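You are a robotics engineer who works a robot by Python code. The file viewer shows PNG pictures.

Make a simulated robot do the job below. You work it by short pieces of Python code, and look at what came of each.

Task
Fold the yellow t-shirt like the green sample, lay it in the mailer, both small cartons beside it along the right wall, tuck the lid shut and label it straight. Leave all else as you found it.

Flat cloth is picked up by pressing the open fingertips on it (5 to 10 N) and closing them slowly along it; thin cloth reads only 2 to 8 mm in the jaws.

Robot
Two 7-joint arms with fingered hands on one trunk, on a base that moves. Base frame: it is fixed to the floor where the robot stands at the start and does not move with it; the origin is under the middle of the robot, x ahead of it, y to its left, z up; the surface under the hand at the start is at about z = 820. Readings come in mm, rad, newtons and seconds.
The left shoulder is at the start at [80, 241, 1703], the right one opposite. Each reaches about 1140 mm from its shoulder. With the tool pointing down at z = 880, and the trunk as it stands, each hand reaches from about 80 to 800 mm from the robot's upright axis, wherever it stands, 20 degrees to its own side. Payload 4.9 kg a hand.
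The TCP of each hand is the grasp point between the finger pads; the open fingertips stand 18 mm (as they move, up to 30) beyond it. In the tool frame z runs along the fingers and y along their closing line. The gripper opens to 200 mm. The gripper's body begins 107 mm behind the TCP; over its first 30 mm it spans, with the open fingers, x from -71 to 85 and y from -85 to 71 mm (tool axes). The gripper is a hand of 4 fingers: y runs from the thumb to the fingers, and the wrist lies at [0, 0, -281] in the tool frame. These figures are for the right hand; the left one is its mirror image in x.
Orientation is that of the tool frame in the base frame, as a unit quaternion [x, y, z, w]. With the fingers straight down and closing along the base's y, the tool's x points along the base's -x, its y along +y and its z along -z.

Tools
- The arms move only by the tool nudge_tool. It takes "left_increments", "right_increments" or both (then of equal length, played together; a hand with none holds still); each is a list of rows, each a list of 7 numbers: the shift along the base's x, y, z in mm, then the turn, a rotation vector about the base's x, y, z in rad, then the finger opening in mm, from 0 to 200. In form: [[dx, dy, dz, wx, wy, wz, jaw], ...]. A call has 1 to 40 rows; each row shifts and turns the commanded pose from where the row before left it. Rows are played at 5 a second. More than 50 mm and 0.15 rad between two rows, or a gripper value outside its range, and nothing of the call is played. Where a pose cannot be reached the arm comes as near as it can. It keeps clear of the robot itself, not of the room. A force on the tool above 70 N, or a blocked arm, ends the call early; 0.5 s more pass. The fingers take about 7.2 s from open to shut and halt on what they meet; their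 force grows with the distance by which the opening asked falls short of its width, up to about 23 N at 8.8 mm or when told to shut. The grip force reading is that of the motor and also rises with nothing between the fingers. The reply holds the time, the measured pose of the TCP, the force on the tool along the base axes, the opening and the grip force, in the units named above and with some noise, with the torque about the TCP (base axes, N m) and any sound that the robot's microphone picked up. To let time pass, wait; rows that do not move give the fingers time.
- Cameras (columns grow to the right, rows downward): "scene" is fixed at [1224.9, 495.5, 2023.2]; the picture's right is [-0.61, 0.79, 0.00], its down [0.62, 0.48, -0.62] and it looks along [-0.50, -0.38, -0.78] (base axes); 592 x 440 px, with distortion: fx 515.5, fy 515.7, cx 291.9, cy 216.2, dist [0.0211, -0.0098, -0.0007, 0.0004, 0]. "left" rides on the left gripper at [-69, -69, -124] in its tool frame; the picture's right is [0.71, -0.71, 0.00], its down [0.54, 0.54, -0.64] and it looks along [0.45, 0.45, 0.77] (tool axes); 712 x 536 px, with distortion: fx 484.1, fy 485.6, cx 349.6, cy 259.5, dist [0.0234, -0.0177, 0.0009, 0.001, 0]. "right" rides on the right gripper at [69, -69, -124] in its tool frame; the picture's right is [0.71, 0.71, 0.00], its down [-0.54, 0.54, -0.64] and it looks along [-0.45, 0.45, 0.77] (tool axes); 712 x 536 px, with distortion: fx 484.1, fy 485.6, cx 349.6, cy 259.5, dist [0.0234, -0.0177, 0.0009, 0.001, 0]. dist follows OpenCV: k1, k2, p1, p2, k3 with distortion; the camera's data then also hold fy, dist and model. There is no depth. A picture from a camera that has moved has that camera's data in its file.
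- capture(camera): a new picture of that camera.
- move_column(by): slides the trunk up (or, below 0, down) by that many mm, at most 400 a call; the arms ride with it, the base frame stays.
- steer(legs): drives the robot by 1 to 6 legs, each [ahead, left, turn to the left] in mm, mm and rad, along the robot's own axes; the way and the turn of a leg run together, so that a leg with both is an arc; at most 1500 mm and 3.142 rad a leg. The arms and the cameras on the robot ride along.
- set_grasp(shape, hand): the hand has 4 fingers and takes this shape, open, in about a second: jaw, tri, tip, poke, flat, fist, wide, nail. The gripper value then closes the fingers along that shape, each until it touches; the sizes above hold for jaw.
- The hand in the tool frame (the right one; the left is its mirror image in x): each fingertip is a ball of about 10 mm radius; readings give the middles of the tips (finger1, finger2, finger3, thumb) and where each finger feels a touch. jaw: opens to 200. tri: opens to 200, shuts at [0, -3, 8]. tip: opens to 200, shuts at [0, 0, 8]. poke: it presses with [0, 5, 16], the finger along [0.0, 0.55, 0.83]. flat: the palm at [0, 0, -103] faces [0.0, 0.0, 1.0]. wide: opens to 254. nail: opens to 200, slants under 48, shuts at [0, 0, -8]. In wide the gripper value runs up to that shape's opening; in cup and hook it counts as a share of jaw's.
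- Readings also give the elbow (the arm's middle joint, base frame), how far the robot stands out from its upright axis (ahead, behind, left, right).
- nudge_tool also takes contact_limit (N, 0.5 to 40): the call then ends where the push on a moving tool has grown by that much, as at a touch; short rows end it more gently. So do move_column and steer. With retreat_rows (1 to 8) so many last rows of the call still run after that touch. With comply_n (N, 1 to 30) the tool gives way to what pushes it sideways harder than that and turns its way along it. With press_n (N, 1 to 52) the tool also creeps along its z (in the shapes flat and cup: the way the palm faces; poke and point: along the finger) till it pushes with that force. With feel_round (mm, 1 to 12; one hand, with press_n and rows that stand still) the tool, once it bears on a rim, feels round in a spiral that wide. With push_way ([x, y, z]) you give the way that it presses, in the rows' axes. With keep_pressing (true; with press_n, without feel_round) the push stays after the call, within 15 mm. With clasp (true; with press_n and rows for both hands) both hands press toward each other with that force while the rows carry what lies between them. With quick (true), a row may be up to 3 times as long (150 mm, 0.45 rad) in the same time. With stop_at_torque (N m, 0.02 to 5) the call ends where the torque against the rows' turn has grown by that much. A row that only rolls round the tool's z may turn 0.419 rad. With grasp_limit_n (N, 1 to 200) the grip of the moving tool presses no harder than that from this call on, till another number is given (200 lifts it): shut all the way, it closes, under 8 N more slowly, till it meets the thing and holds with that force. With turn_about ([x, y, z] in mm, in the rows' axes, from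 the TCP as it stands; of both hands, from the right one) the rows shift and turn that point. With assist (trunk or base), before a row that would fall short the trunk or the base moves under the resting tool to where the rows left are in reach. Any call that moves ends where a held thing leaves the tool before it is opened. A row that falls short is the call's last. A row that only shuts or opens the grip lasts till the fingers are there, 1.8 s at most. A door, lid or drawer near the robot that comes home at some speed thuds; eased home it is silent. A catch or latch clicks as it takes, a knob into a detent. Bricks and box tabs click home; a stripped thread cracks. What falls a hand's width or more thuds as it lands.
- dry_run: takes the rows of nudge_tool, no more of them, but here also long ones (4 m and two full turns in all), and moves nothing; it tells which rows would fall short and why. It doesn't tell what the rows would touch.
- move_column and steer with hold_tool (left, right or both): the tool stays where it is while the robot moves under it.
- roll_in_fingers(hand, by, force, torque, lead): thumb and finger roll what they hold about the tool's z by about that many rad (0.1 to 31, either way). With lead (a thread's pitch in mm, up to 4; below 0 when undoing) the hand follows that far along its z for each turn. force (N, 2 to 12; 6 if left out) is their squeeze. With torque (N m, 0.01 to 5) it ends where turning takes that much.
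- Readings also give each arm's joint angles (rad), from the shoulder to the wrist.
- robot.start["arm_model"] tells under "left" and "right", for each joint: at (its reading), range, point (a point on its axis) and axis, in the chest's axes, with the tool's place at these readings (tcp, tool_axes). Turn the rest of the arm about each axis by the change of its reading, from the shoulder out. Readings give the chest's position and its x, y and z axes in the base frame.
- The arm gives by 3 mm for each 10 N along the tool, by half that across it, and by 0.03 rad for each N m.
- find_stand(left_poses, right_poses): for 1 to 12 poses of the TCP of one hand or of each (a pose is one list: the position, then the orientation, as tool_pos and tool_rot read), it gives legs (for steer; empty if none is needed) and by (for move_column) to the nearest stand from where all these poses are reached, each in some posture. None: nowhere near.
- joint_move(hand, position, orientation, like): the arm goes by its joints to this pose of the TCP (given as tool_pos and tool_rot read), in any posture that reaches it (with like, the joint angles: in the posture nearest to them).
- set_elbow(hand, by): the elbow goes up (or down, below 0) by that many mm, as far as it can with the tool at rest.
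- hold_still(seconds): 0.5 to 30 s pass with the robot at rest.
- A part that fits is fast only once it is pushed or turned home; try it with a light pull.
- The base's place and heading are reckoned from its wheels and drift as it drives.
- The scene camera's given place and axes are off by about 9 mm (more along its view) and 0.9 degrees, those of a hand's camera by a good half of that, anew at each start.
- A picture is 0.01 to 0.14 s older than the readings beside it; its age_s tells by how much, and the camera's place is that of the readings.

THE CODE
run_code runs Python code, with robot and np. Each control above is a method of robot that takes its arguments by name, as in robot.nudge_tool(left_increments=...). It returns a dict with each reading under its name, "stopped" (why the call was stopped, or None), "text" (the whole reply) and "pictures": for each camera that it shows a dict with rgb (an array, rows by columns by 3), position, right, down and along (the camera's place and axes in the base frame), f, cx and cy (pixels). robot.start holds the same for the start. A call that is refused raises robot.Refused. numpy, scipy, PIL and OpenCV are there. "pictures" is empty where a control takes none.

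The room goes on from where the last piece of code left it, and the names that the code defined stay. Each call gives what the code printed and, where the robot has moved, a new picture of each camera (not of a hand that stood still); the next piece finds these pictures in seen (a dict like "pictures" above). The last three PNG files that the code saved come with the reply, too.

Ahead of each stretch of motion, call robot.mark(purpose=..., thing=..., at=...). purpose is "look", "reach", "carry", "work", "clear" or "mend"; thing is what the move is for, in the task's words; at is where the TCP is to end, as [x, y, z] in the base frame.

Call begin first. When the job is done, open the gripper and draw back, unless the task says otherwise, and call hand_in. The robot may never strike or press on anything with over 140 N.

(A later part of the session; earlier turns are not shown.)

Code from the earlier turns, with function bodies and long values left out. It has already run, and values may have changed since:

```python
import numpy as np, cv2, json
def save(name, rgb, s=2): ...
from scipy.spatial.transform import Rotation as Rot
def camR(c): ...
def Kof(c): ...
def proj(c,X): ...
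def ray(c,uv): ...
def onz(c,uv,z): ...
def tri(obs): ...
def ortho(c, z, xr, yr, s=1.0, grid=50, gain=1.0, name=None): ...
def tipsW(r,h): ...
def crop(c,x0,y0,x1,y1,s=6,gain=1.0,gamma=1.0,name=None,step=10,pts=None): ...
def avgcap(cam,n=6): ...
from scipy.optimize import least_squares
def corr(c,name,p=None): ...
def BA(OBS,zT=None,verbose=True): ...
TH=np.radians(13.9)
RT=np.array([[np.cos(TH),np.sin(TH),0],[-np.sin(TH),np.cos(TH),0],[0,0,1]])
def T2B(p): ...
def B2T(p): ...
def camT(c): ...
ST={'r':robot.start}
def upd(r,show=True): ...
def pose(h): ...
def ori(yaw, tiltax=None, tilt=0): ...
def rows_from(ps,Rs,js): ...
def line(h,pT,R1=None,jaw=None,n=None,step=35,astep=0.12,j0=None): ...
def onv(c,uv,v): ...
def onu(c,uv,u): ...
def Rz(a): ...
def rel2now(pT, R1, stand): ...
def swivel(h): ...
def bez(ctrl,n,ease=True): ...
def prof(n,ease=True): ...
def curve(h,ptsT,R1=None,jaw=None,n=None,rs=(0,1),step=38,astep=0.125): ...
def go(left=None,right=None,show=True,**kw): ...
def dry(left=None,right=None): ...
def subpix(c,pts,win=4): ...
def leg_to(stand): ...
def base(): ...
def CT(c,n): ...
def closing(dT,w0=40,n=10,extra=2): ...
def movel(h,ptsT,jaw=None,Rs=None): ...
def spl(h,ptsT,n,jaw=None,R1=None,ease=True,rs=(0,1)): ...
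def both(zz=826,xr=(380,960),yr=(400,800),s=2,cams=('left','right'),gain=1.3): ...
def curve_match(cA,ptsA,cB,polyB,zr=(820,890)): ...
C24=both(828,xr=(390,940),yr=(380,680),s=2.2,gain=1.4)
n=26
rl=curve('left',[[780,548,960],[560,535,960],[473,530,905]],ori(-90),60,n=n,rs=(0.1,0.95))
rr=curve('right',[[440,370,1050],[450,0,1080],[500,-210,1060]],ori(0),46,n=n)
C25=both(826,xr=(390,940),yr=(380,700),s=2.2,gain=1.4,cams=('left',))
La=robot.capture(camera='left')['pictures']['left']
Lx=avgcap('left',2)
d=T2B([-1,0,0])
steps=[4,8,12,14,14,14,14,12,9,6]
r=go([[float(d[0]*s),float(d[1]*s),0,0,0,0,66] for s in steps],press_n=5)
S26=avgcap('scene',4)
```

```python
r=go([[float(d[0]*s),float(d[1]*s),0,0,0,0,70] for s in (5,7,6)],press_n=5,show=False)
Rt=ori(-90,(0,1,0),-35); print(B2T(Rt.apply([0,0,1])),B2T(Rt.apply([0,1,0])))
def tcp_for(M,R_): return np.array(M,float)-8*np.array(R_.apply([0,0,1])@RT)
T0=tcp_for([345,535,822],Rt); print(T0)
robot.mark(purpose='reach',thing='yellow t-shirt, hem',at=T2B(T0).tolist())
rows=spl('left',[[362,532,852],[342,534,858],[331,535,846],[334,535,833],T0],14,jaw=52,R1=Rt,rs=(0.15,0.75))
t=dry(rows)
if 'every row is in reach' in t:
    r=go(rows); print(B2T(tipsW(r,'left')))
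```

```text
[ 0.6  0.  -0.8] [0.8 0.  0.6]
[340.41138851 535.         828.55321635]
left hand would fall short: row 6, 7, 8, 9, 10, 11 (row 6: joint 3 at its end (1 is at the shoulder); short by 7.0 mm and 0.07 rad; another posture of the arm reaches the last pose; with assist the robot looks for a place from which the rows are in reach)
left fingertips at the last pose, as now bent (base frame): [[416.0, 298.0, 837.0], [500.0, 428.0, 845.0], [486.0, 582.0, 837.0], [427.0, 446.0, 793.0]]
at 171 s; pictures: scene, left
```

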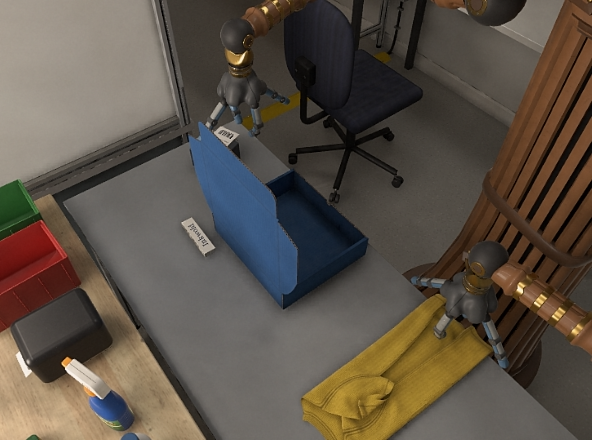

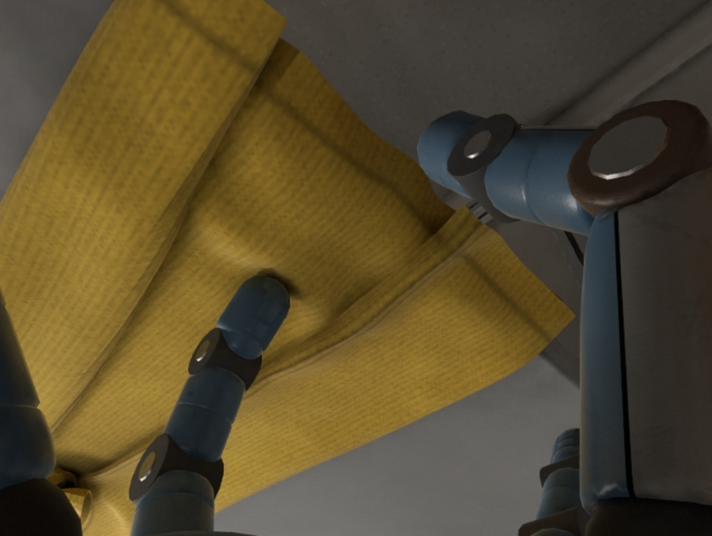

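```python
L27=avgcap('left',4); Lc=CT(L27,'left'); S27=avgcap('scene',4)
print(ST['r']['left_joint angles'],B2T(pose('left')[0]),B2T(ST['r']['left_elbow']))
for p in [(298,50),(350,112),(400,155),(440,205),(286,22),(574,316),(468,208)]:
    print(p,[onz(Lc,[p],z)[0].tolist() for z in (820,810,800,790)])
crop(L27,240,0,600,330,3,gain=2.0,gamma=.8,name='c1.png',step=20);
for tl in (15,20,25,30):
    Rt=ori(-90,(0,1,0),-tl); T0=tcp_for([345,535,815],Rt)
    rows=spl('left',[[362,532,852],[338,534,858],[322,535,840],[324,535,822]],14,jaw=52,R1=Rt,rs=(0.15,0.75))
    print(tl,robot.dry_run(left_increments=rows)['text'][:260])
```

```text
[1.309, 0.881, -2.447, 2.304, 0.503, -1.555, 1.51] [367.3 531.  840.8] [ 316.8  942.7 1164. ]
(298, 50) [[338.2, 480.9, 820.0], [341.2, 482.3, 810.0], [344.2, 483.6, 800.0], [347.1, 484.9, 790.0]]
(350, 112) [[340.7, 504.4, 820.0], [343.8, 507.3, 810.0], [346.9, 510.2, 800.0], [350.1, 513.2, 790.0]]
(400, 155) [[339.4, 526.3, 820.0], [342.4, 530.8, 810.0], [345.5, 535.3, 800.0], [348.5, 539.7, 790.0]]
(440, 205) [[342.3, 551.0, 820.0], [345.5, 557.2, 810.0], [348.8, 563.4, 800.0], [352.0, 569.6, 790.0]]
(286, 22) [[335.0, 473.8, 820.0], [337.8, 474.6, 810.0], [340.5, 475.4, 800.0], [343.2, 476.2, 790.0]]
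(574, 316) [[337.0, 635.4, 820.0], [339.9, 647.4, 810.0], [342.8, 659.5, 800.0], [345.7, 671.5, 790.0]]
(468, 208) [[336.0, 559.0, 820.0], [338.8, 565.7, 810.0], [341.6, 572.5, 800.0], [344.5, 579.2, 790.0]]
15 left hand would fall short: row 7, 8, 9, 10, 11, 13 (row 7: joint 3 at its end (1 is at the shoulder); short by 4.0 mm and 0.017 rad; another posture of the arm reaches the last pose; with assist the robot looks for a place from which the rows are in reach)
le
20 left hand would fall short: row 7, 8, 9, 10, 11, 13 (row 7: joint 3 at its end (1 is at the shoulder); short by 8.0 mm and 0.052 rad; another posture of the arm reaches the last pose; with assist the robot looks for a place from which the rows are in reach)
le
25 left hand would fall short: row 6, 7, 8, 9, 10, 11, 13 (row 6: joint 3 at its end (1 is at the shoulder); short by 5.0 mm and 0.035 rad; another posture of the arm reaches the last pose; with assist the robot looks for a place from which the rows are in reach)
30 left hand would fall short: row 6, 7, 8, 9, 10, 11, 12 (row 6: joint 3 at its end (1 is at the shoulder); short by 7.0 mm and 0.07 rad; another posture of the arm reaches the last pose; with assist the robot looks for a place from which the rows are in reach)
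at 171 s; pictures: scene, c1.png
```

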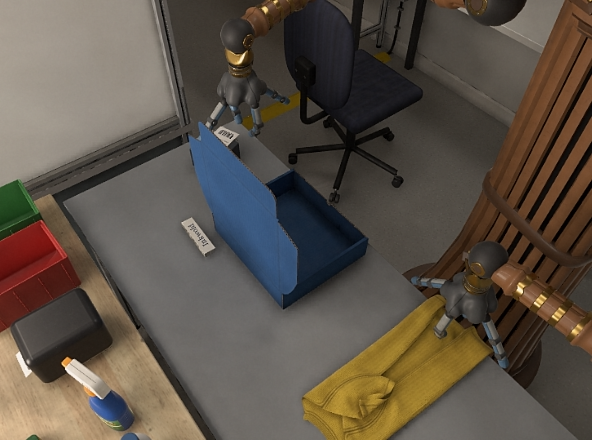

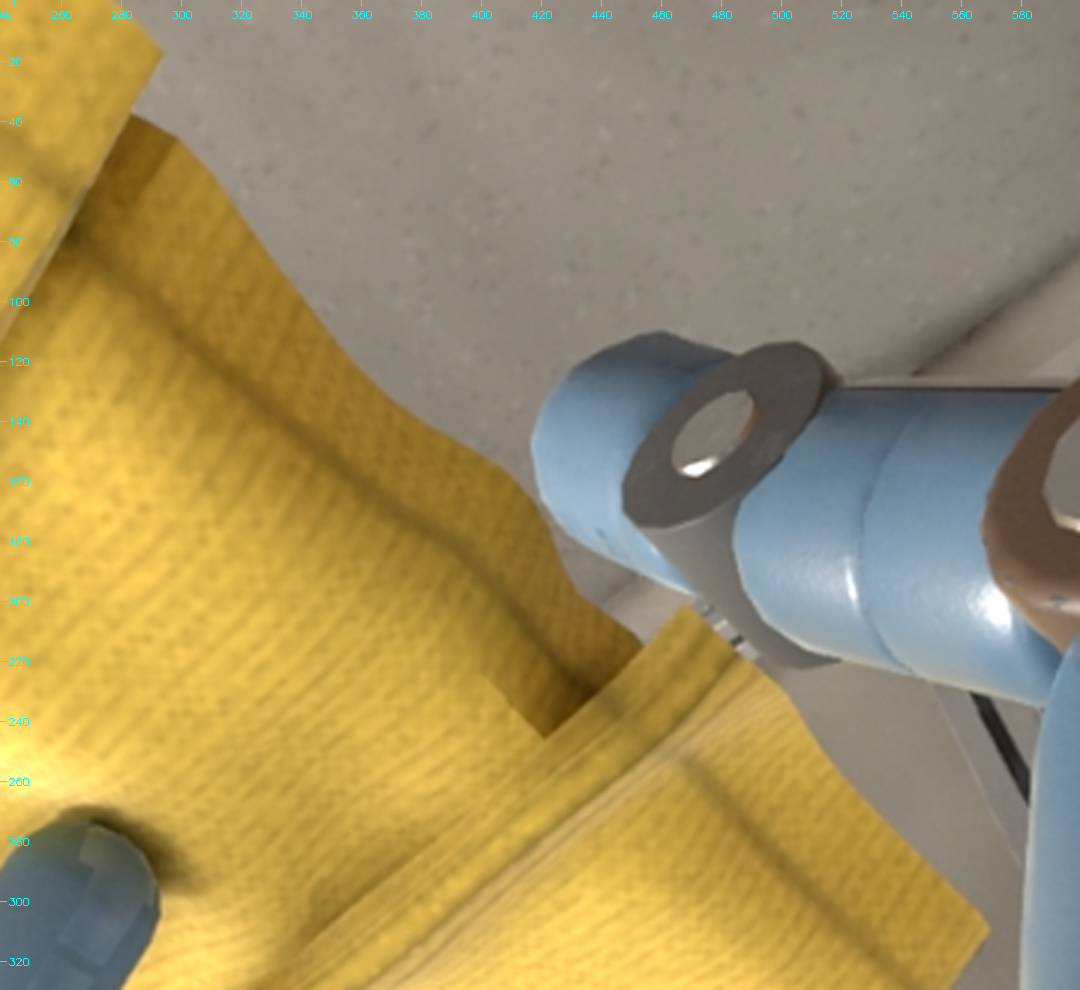

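```python
AM=robot.start['arm_model']
def fk(h,q):
    m=AM[h]; R_=np.eye(3); t=np.zeros(3); pts=[]
    for i in range(7):
        p=np.array(m['point'][i]); a=np.array(m['axis'][i]); a/=np.linalg.norm(a)
        pts.append(R_@p+t)
        Ri=Rot.from_rotvec(a*(q[i]-m['at'][i])).as_matrix()
        t=t+R_@(p-Ri@p); R_=R_@Ri
    return R_@np.array(m['tcp'])+t, R_@np.array(m['tool_axes']).T, np.array(pts)
def chest(stand=None,dz=0):
    r=ST['r']; C=np.array(r['chest position'],float); A=np.array(r['chest axes'],float).T
    if stand is not None:
        x,y,hd=r['robot x, y, heading']; dR=Rz(stand[2]-TH-hd).as_matrix()
        C=T2B([stand[0],stand[1],0])+dR@(C-np.array([x,y,0])); A=dR@A
    return C+np.array([0,0,dz]),A
def ik(h,pT,R1,q0,ch,w=0.03):
    C,A=ch; p=A.T@(T2B(pT)-C); Rg=A.T@R1.as_matrix(); lo,hi=np.array(AM[h]['range']).T; lo=lo+.06; hi=hi-.06
    def f(q):
        P_,R_,_=fk(h,q); return np.r_[(P_-p),300*Rot.from_matrix(Rg.T@R_).as_rotvec(),w*100*(q-q0)]
    s=least_squares(f,np.clip(q0,lo+1e-3,hi-1e-3),bounds=(lo,hi))
    P_,R_,pts=fk(h,s.x)
    return s.x,round(float(np.linalg.norm(s.fun[:6])),1),B2T(pts[3]@A.T+C),B2T(pts[5]@A.T+C)
q=np.array(ST['r']['left_joint angles']); C,A=chest(); print(B2T(A@fk('left',q)[0]+C))
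Rt=ori(-90,(0,1,0),-35)
for st,dz in [(None,0),(None,130),((-30,440,np.radians(-10)),0),((0,330,np.radians(0)),0),((0,330,np.radians(0)),100),((20,300,np.radians(10)),100),((-20,380,0),100)]:
    ch=chest(st,dz); qq=q.copy(); out=[]
    for pT,R1 in [([367,531,841],ori(-90)),([345,533,850],ori(-90,(0,1,0),-18)),([325,535,812],Rt),([450,537,950],ori(-90,(0,1,0),-15)),([800,540,870],ori(-90))]:
        qq,e,E,W=ik('left',pT,R1,qq,ch); out.append((e,np.round(qq,2).tolist(),E.tolist()))
    print(st,dz); [print('  ',o) for o in (out[2],out[4])]
```

```text
[364.1 532.2 841.6]
None 0
   (87.3, [0.32, 0.93, -2.51, 2.19, 0.31, -1.94, 2.51], [491.6, 685.7, 1178.7])
   (0.1, [0.66, 1.25, -1.91, 1.31, 1.32, -1.18, 0.93], [543.5, 819.7, 1318.5])
None 130
   (106.9, [0.28, 0.71, -2.51, 1.73, 0.21, -1.74, 2.44], [422.4, 663.8, 1243.5])
   (0.2, [0.55, 1.03, -1.86, 0.98, 1.23, -1.06, 0.78], [520.6, 759.9, 1364.7])
(-30, 440, np.float64(-0.17453292519943295)) 0
   (72.4, [0.72, 0.93, -2.51, 2.2, 0.13, -1.77, 2.12], [393.7, 813.5, 1180.2])
   (0.2, [0.56, 1.16, -1.7, 1.04, 1.27, -1.26, 0.73], [484.5, 771.4, 1289.0])
(0, 330, np.float64(0.0)) 0
   (110.1, [1.2, 0.97, -2.51, 2.28, 0.14, -1.49, 1.54], [231.7, 884.1, 1194.3])
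   (0.2, [0.52, 1.13, -1.64, 1.04, 1.21, -1.29, 0.59], [452.3, 727.1, 1278.5])
(0, 330, np.float64(0.0)) 100
   (132.0, [1.17, 0.83, -2.51, 1.97, 0.11, -1.36, 1.5], [225.4, 838.0, 1246.4])
   (0.3, [0.37, 1.03, -1.64, 0.72, 1.23, -1.13, 0.45], [451.6, 664.2, 1339.3])
(20, 300, np.float64(0.17453292519943295)) 100
   (120.3, [1.27, 0.83, -2.51, 1.97, 0.13, -1.18, 1.22], [122.3, 847.6, 1246.2])
   (0.5, [0.11, 1.02, -1.52, 0.52, 1.24, -1.12, 0.3], [438.2, 611.7, 1341.9])
(-20, 380, 0) 100
   (100.6, [0.87, 0.8, -2.51, 1.92, 0.04, -1.47, 1.78], [272.6, 827.6, 1238.4])
   (0.6, [0.18, 1.04, -1.57, 0.5, 1.3, -1.11, 0.39], [447.5, 641.5, 1345.9])
at 171 s; pictures: none, as the robot has not moved
```

```python
def from_thumb(th,tilt,w,yaw=-90):
    R_=ori(yaw,(0,1,0),-tilt); off=(R_.apply([0,-(w/2+10),8]))@RT
    return np.array(th,float)-off,R_
def seq(h,items):
    p0,R0_=pose(h); return rows_from([p0]+[T2B(i[0]) for i in items],[R0_]+[i[1] for i in items],[0]+[i[2] for i in items])
def interp_keys(keys):
    out=[]
    for (a,b) in zip(keys[:-1],keys[1:]):
        n=b[-1]
        for i in range(1,n+1):
            s=i/n; out.append([np.array(x,float)*(1-s)+np.array(y,float)*s for x,y in zip(a[:-1],b[:-1])])
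    return out
print(B2T(tipsW(ST['r'],'left')))
for W,TL in [(100,19),(120,16),(140,14)]:
    keys=[([322,531,832],0,72,0),([321,533,842],2,84,2),([321,535,822],TL*.6,W-10,3+(W-100)//10),([324,535,798],TL,W,3),([346,535,797],TL,W,3),([348,535,815],TL*.7,W-15,3),([352,535,834],2,W-35,4)]
    items=[(*from_thumb(t,float(a),float(w)),float(w)) for t,a,w in interp_keys(keys)]
    rows=seq('left',items); print(W,TL,len(rows),robot.dry_run(left_increments=rows)['text'][:200])
```

```text
[[366.8 384.8 854.2]
 [415.3 530.5 833. ]
 [367.7 676.2 854.1]
 [322.  531.1 831.7]]
100 19 18 left hand would fall short: row 7, 8 (row 7: joint 3 at its end (1 is at the shoulder); short by 5.0 mm and 0.052 rad; another posture of the arm reaches the last pose; with assist the robot looks for
120 16 20 left hand would fall short: row 10 (row 10: joint 3 at its end (1 is at the shoulder); short by 4.0 mm and 0.035 rad; another posture of the arm reaches the last pose; with assist the robot looks for 
140 14 22 every row is in reach
left fingertips at the last pose, as now bent (base frame): [[494.0, 279.0, 855.0], [572.0, 409.0, 835.0], [564.0, 562.0, 855.0], [486.0, 431.0, 832.0]]
at 171 s; pictures: scene
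```

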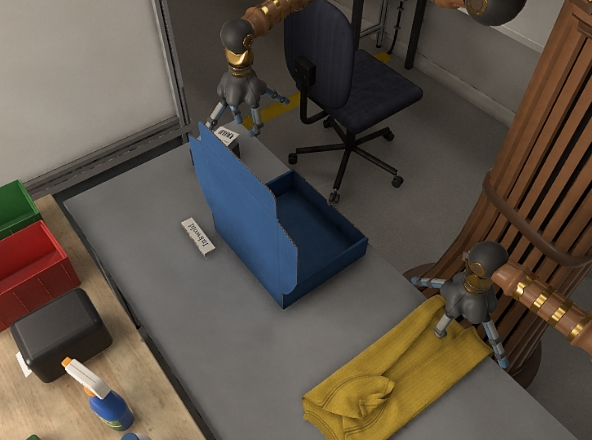

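```python
W,TL=140,14
keys=[([322,531,832],0,72,0),([321,533,842],2,84,2),([321,535,824],TL*.6,W-10,8),([324,535,797],TL,W,3),([343,535,795],TL,W,3),([347,535,803],TL,W,2),([349,535,816],TL*.8,W-10,3)]
items=[(*from_thumb(t,float(a),float(w)),float(w)) for t,a,w in interp_keys(keys)]
rows=seq('left',items); t=dry(rows)
if 'every row is in reach' in t:
    r=go(rows); print(B2T(tipsW(r,'left')))
    La=avgcap('left',3); crop(La,300,0,712,330,3,gain=2.0,gamma=.8,name='c1.png',step=20);
    Sa=avgcap('scene',3); crop(Sa,380,250,520,400,6,gain=1.5,name='c2.png');
```

```text
every row is in reach
left fingertips at the last pose, as now bent (base frame): [[498.0, 277.0, 849.0], [579.0, 408.0, 836.0], [569.0, 561.0, 849.0], [494.0, 429.0, 819.0]]
t 175.7 stopped stopped in row 21 (left hand): the held thing left the tool; the commanded pose is now the measured one
["left joints allow a turn about the tool's z of: [5.236, -1.92]", 'stopped in row 21 (left hand): the held thing left the tool; the commanded pose is now the measured one']
left T [419.9 535.2 835.6] F [-2.2  0.9 -0.1] w 129.0 gf 0.1 elb [ 323.4  945.4 1170. ]
right T [ 500.4 -210.3 1059.9] F [-0.6 -0.2 -1.9] w 45.5 gf 0.0 elb [  86.5 -253.7 1381. ]
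[[417.3 390.4 848.6]
 [493.2 534.8 841.4]
 [418.3 680.4 848.7]
 [347.3 534.8 814.5]]
at 176 s; pictures: scene, left, c1.png, c2.png
```

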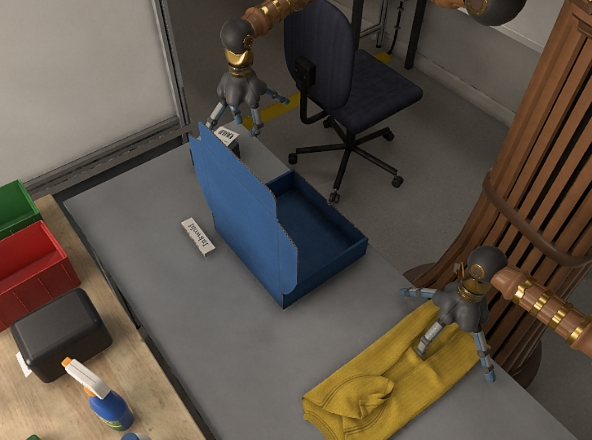

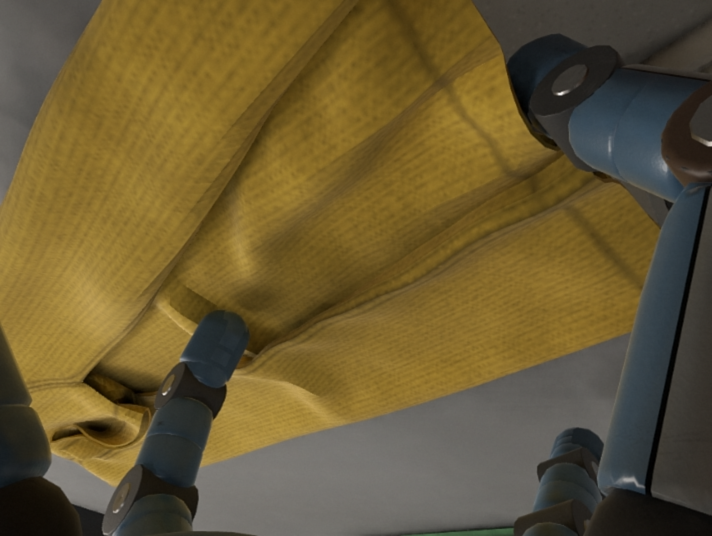

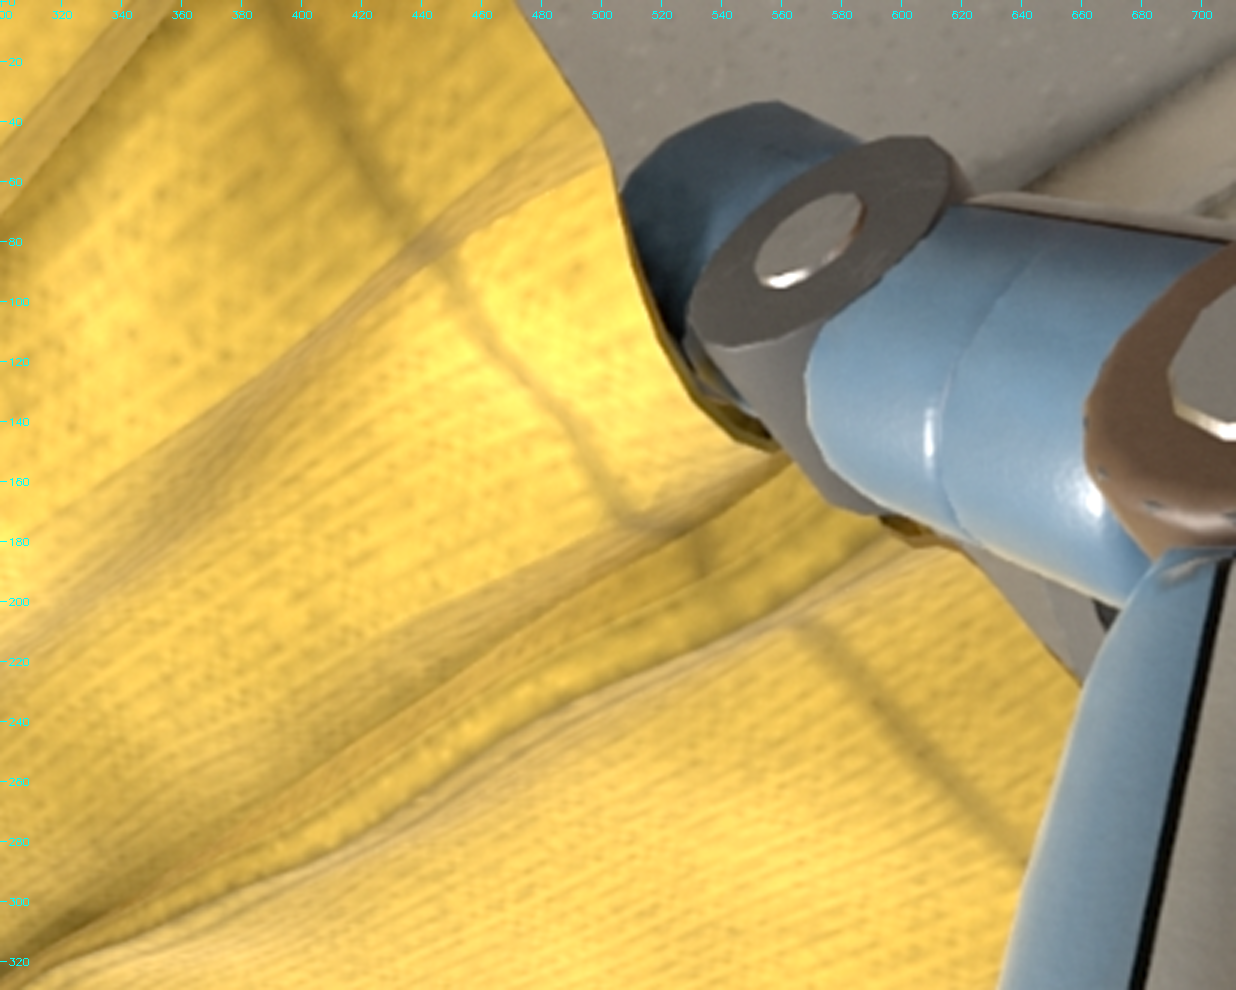

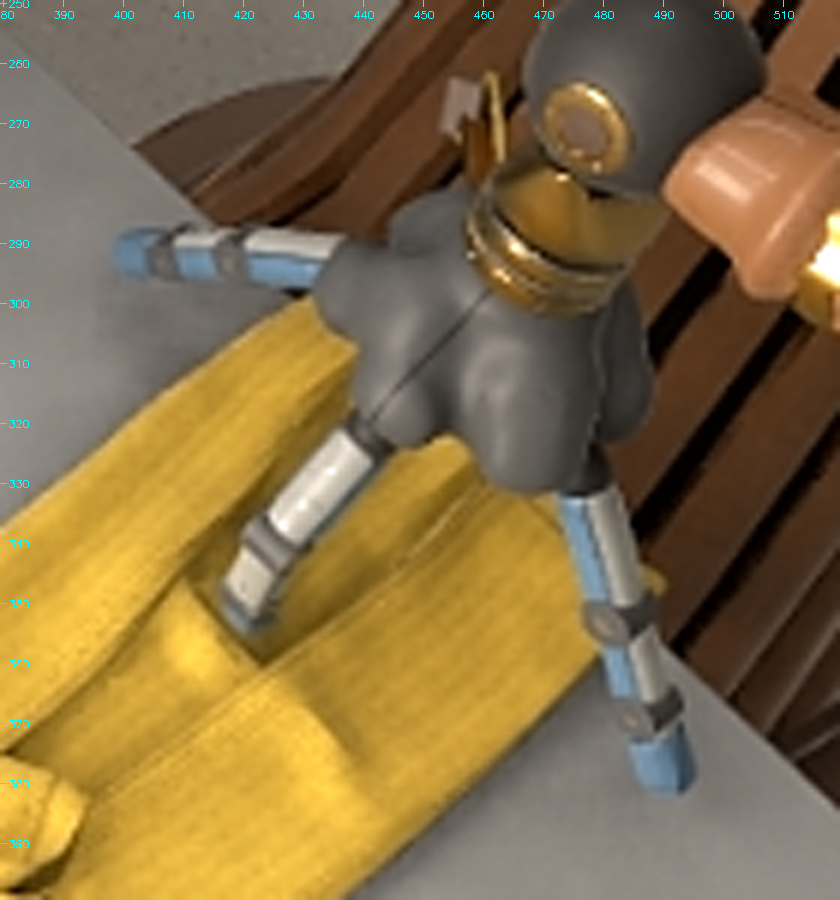

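```python
keys=[([347.3,535,814.5],10.6,129,0),([350,535,828],6,118,2),([354,535,839],1,104,3),([356,535,840],0,50,10),([358,535,840],0,0,10)]
items=[(*from_thumb(t,float(a),float(w)),max(0,float(w))) for t,a,w in interp_keys(keys)]
rows=seq('left',items)+[[0,0,0,0,0,0,0]]*2; t=dry(rows)
if 'every row is in reach' in t:
    r=go(rows); print(r['left_fingertips'])
    La=avgcap('left',3); crop(La,200,60,560,380,3,gain=2.0,gamma=.8,name='c1.png',step=20);
```

```text
every row is in reach
left fingertips at the last pose, as now bent (base frame): [[451.0, 291.0, 861.0], [557.0, 414.0, 840.0], [521.0, 573.0, 861.0], [413.0, 450.0, 840.0]]
t 181.6 stopped None
["left joints allow a turn about the tool's z of: [5.061, -1.92]"]
left T [368.5 535.6 848. ] F [-0.1  1.7 -0.3] w 8.1 gf 23.5 elb [ 318.7  947.4 1169. ]
right T [ 500.1 -210.1 1059.9] F [-1.   1.1 -2. ] w 45.5 gf 0.1 elb [  85.5 -253.9 1380. ]
[[-124.9, 0.9, 1.5], [-0.4, 8.3, 5.5], [130.7, -0.2, -0.5], [0.0, -10.8, 7.0]]
at 182 s; pictures: scene, left, c1.png
```

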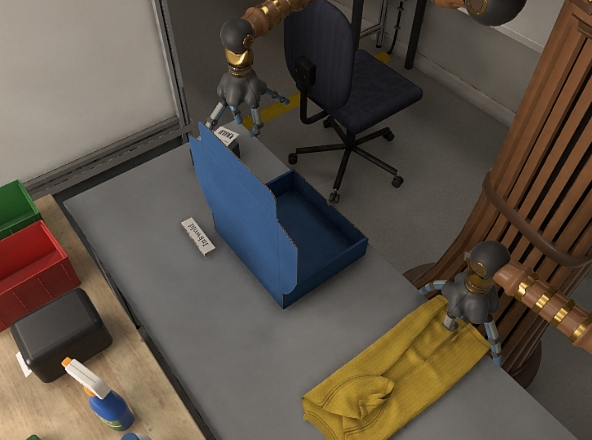

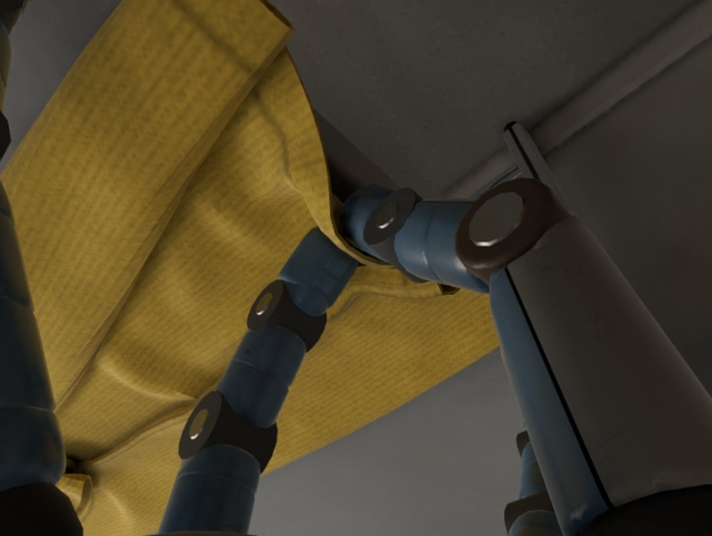

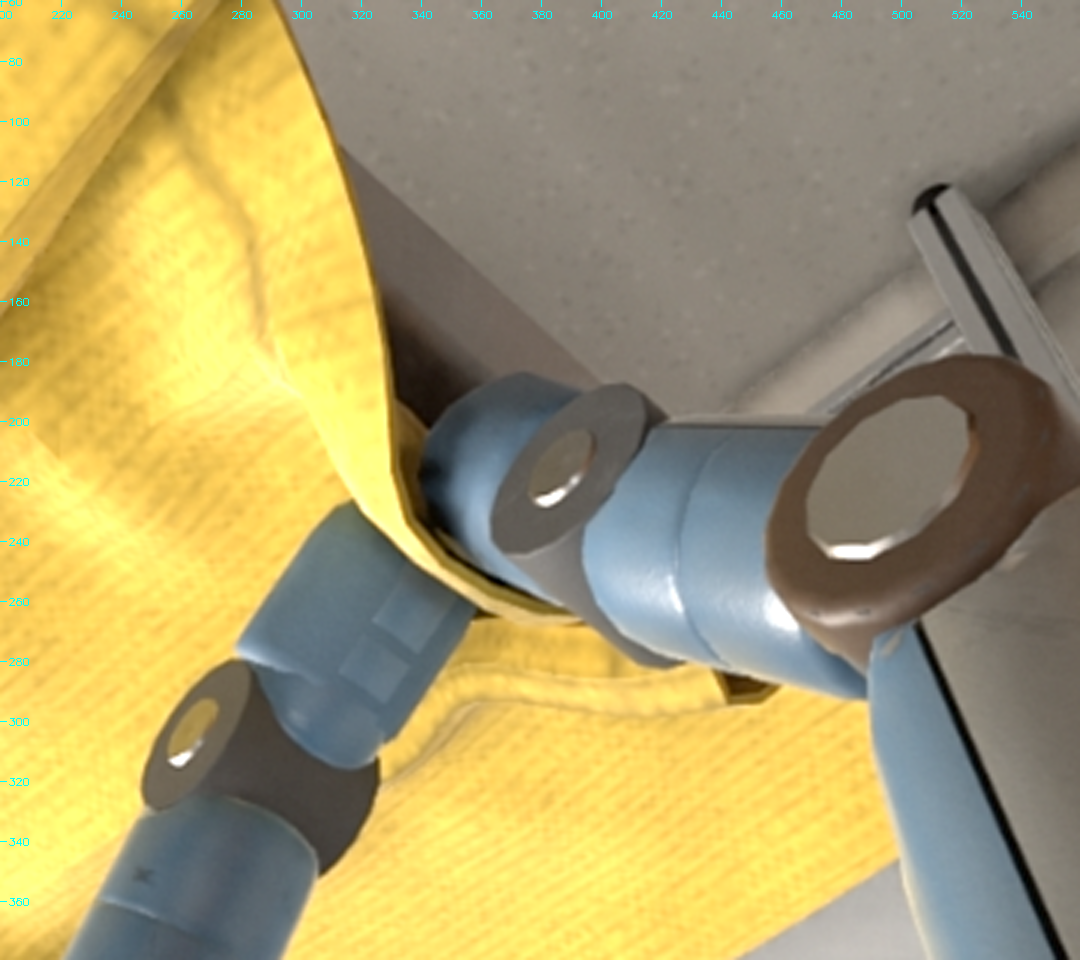

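```python
robot.mark(purpose='work',thing='yellow t-shirt, fold in half',at=T2B([792,535,862]).tolist())
rows=spl('left',[[380,535,895],[435,535,960],[535,535,995],[640,535,972],[715,535,930]],24,R1=ori(-90,(0,1,0),12),rs=(0.3,1))
t=dry(rows)
r=go(rows)
C28=both(826,xr=(480,900),yr=(380,700),s=2.6,gain=1.4,cams=('left',))
S28=avgcap('scene',4); crop(S28,270,290,500,440,6,gain=1.4,name='c2.png');
```

```text
every row is in reach
left fingertips at the last pose, as now bent (base frame): [[794.0, 235.0, 924.0], [829.0, 346.0, 922.0], [851.0, 468.0, 926.0], [811.0, 350.0, 926.0]]
t 187.5 stopped None
["left joints allow a turn about the tool's z of: [3.84, -2.269]"]
left T [715.5 535.2 929.6] F [-2.4  1.6  1.5] w 8.3 gf 23.1 elb [ 501.2  851.3 1260. ]
right T [ 500.3 -210.3 1059.9] F [-0.9 -0.1 -2.2] w 45.5 gf 0.1 elb [  84.5 -254.1 1381. ]
at 189 s; pictures: scene, left, o1.png, c2.png
```

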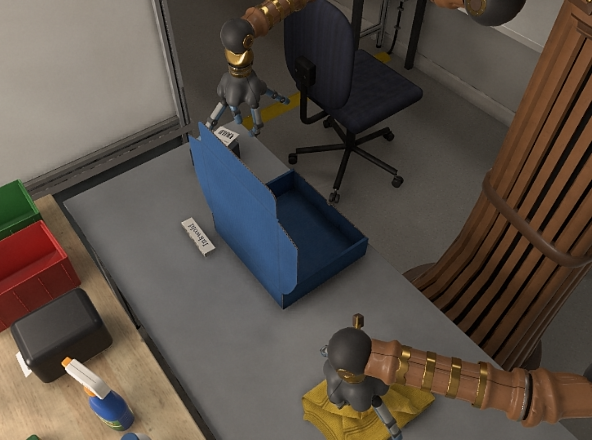

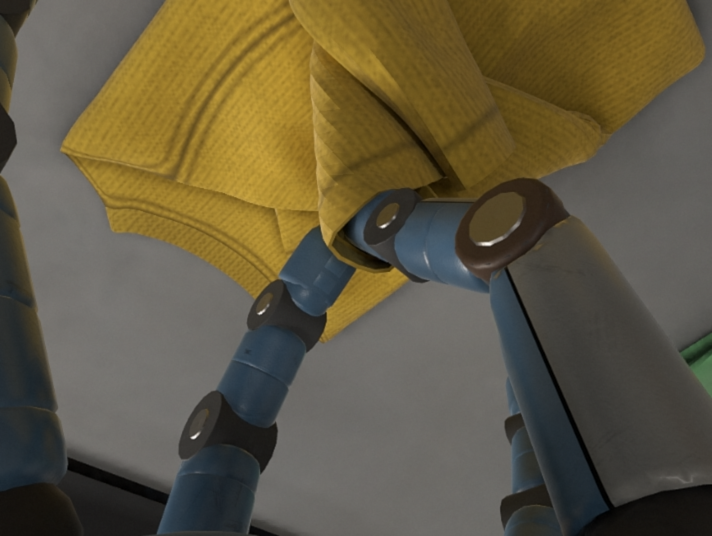

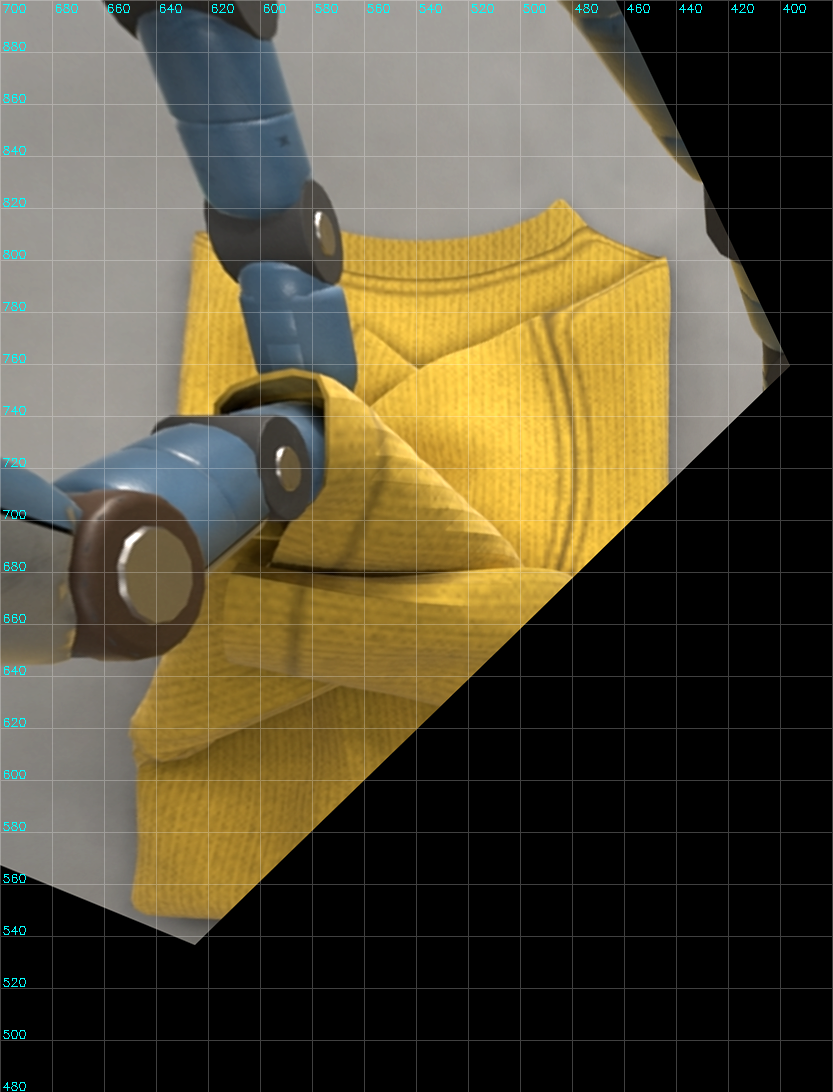

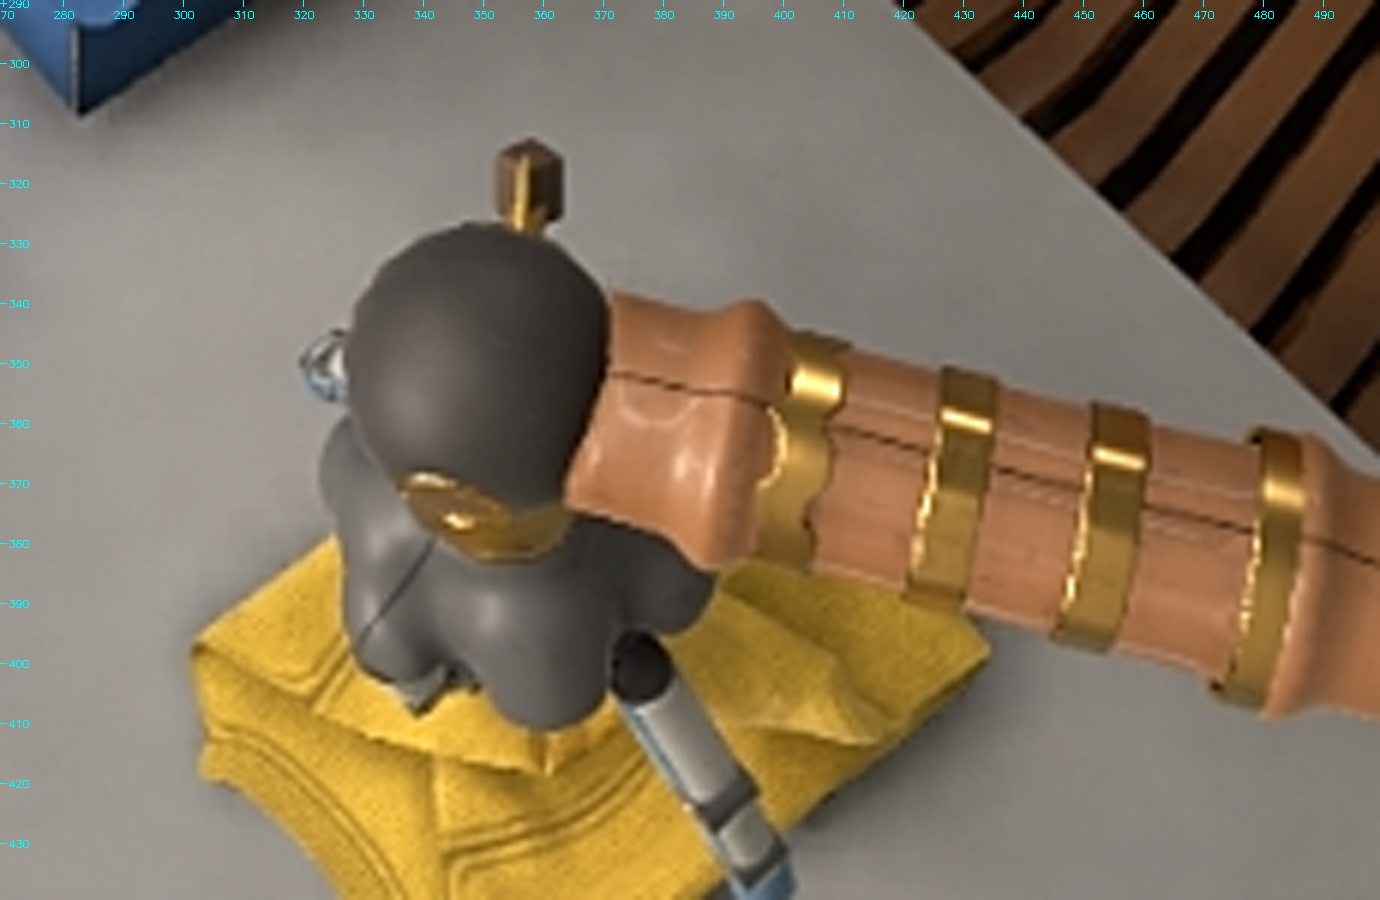

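```python
r=go(spl('left',[[755,535,903],[782,535,878],[790,535,866]],10))
C29=both(835,xr=(480,900),yr=(380,700),s=2.6,gain=1.4,cams=('left',))
S29=avgcap('scene',4); crop(S29,270,290,500,440,6,gain=1.4,name='c2.png');
```

```text
t 191.2 stopped None
["left joints allow a turn about the tool's z of: [3.665, -2.269]"]
left T [789.8 534.8 865.5] F [-1.9  0.8 -0.5] w 8.3 gf 23.0 elb [ 528.6  781.9 1255. ]
right T [ 500.1 -210.2 1059.9] F [-1.  -0.1 -2.2] w 45.5 gf 0.1 elb [  83.6 -254.4 1381. ]
at 191 s; pictures: scene, left, o1.png, c2.png
```

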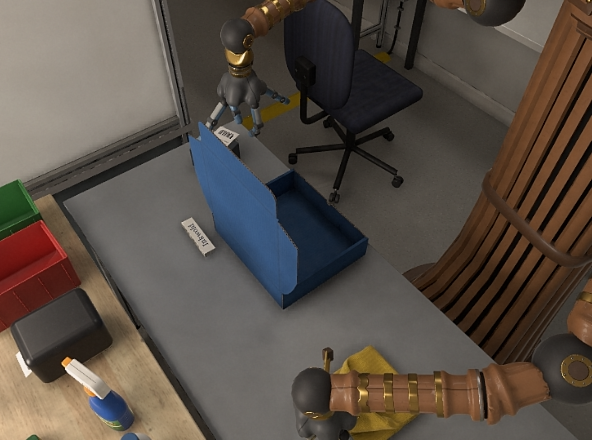

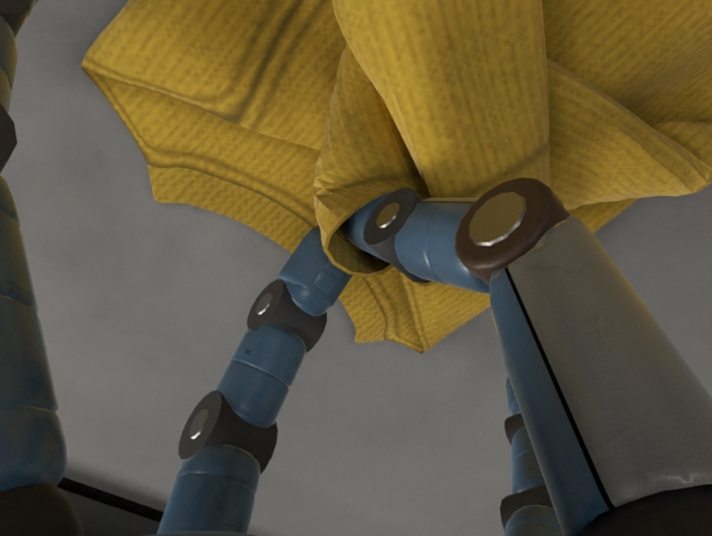

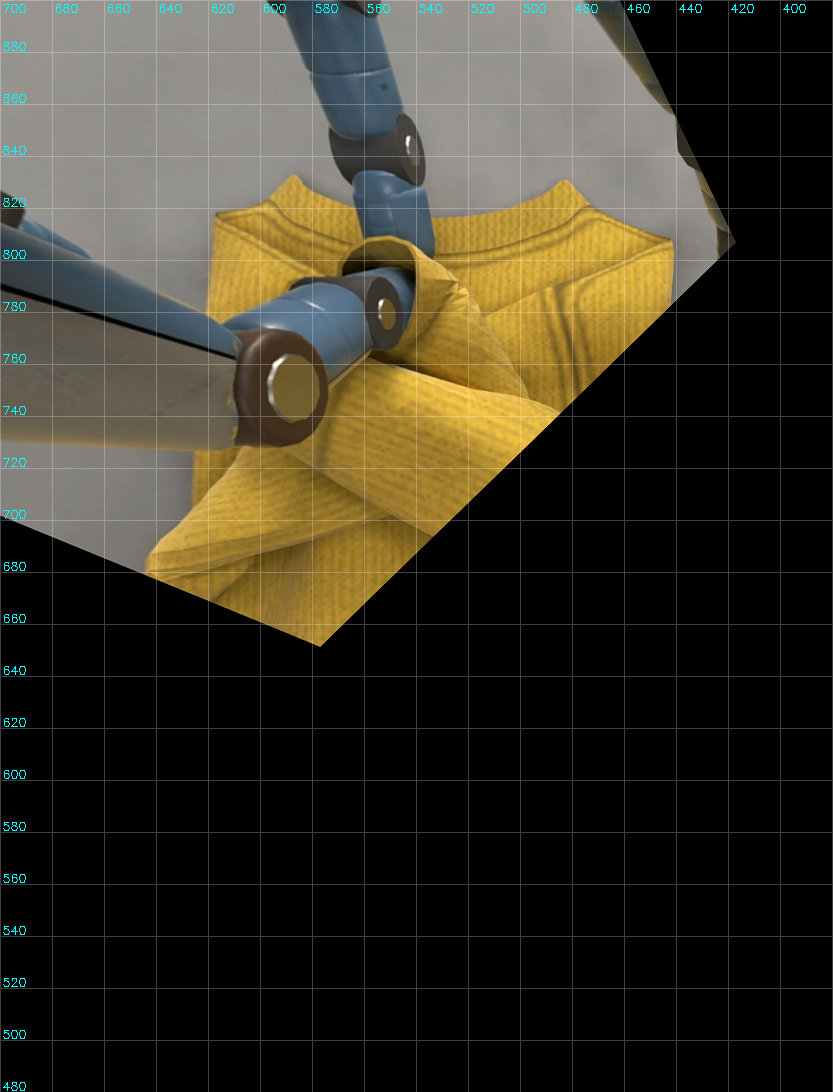

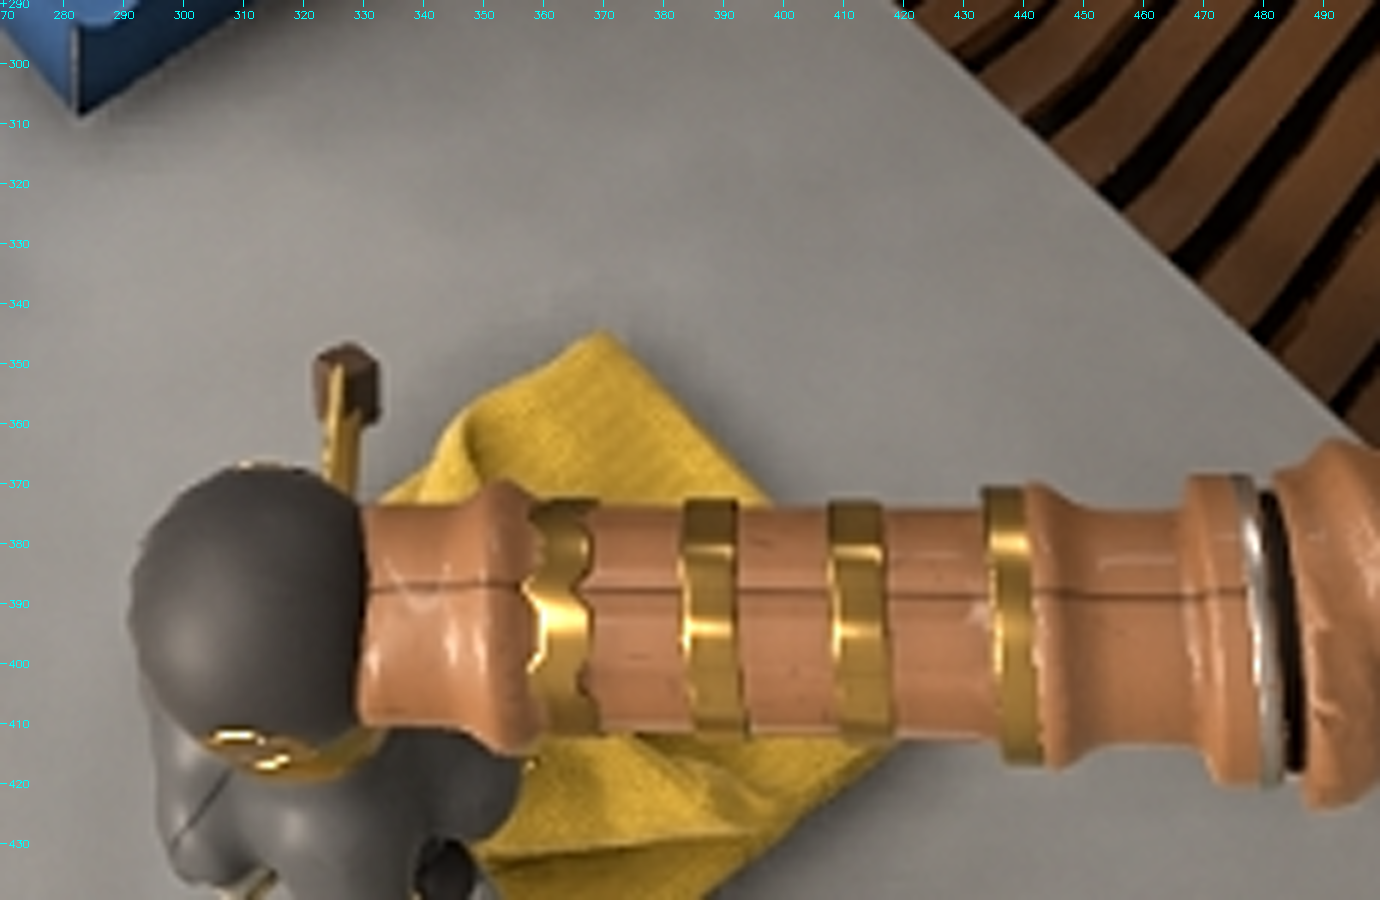

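```python
robot.mark(purpose='mend',thing='yellow t-shirt, hem corners',at=T2B([715,520,960]).tolist())
r=go(movel('left',[[791,535,864],[793,535,863],[796,535,866],[798,535,876],[797,535,895]],jaw=[14,20,26,32,36]),show=False)
r=go(curve('left',[[795,535,950],[740,525,965]],ori(-90),44,n=6),show=False)
La=avgcap('left',3)
r=go(curve('left',[[690,505,965]],ori(-90),44,n=4))
C30=both(840,xr=(520,860),yr=(400,700),s=3.2,gain=1.4,cams=('left',))
save('c1.png',np.clip(La['rgb']*1.3,0,255),1.6)
```

```text
t 195.5 stopped None
["left joints allow a turn about the tool's z of: [4.189, -2.269]"]
left T [691.  505.1 964.9] F [-2.4  1.1  0.8] w 42.4 gf 0.1 elb [ 490.5  873.4 1265. ]
right T [ 499.9 -210.2 1060. ] F [-1.7 -0.  -3. ] w 45.5 gf 0.0 elb [  84.5 -254.1 1381. ]
at 195 s; pictures: scene, left, o1.png, c1.png
```

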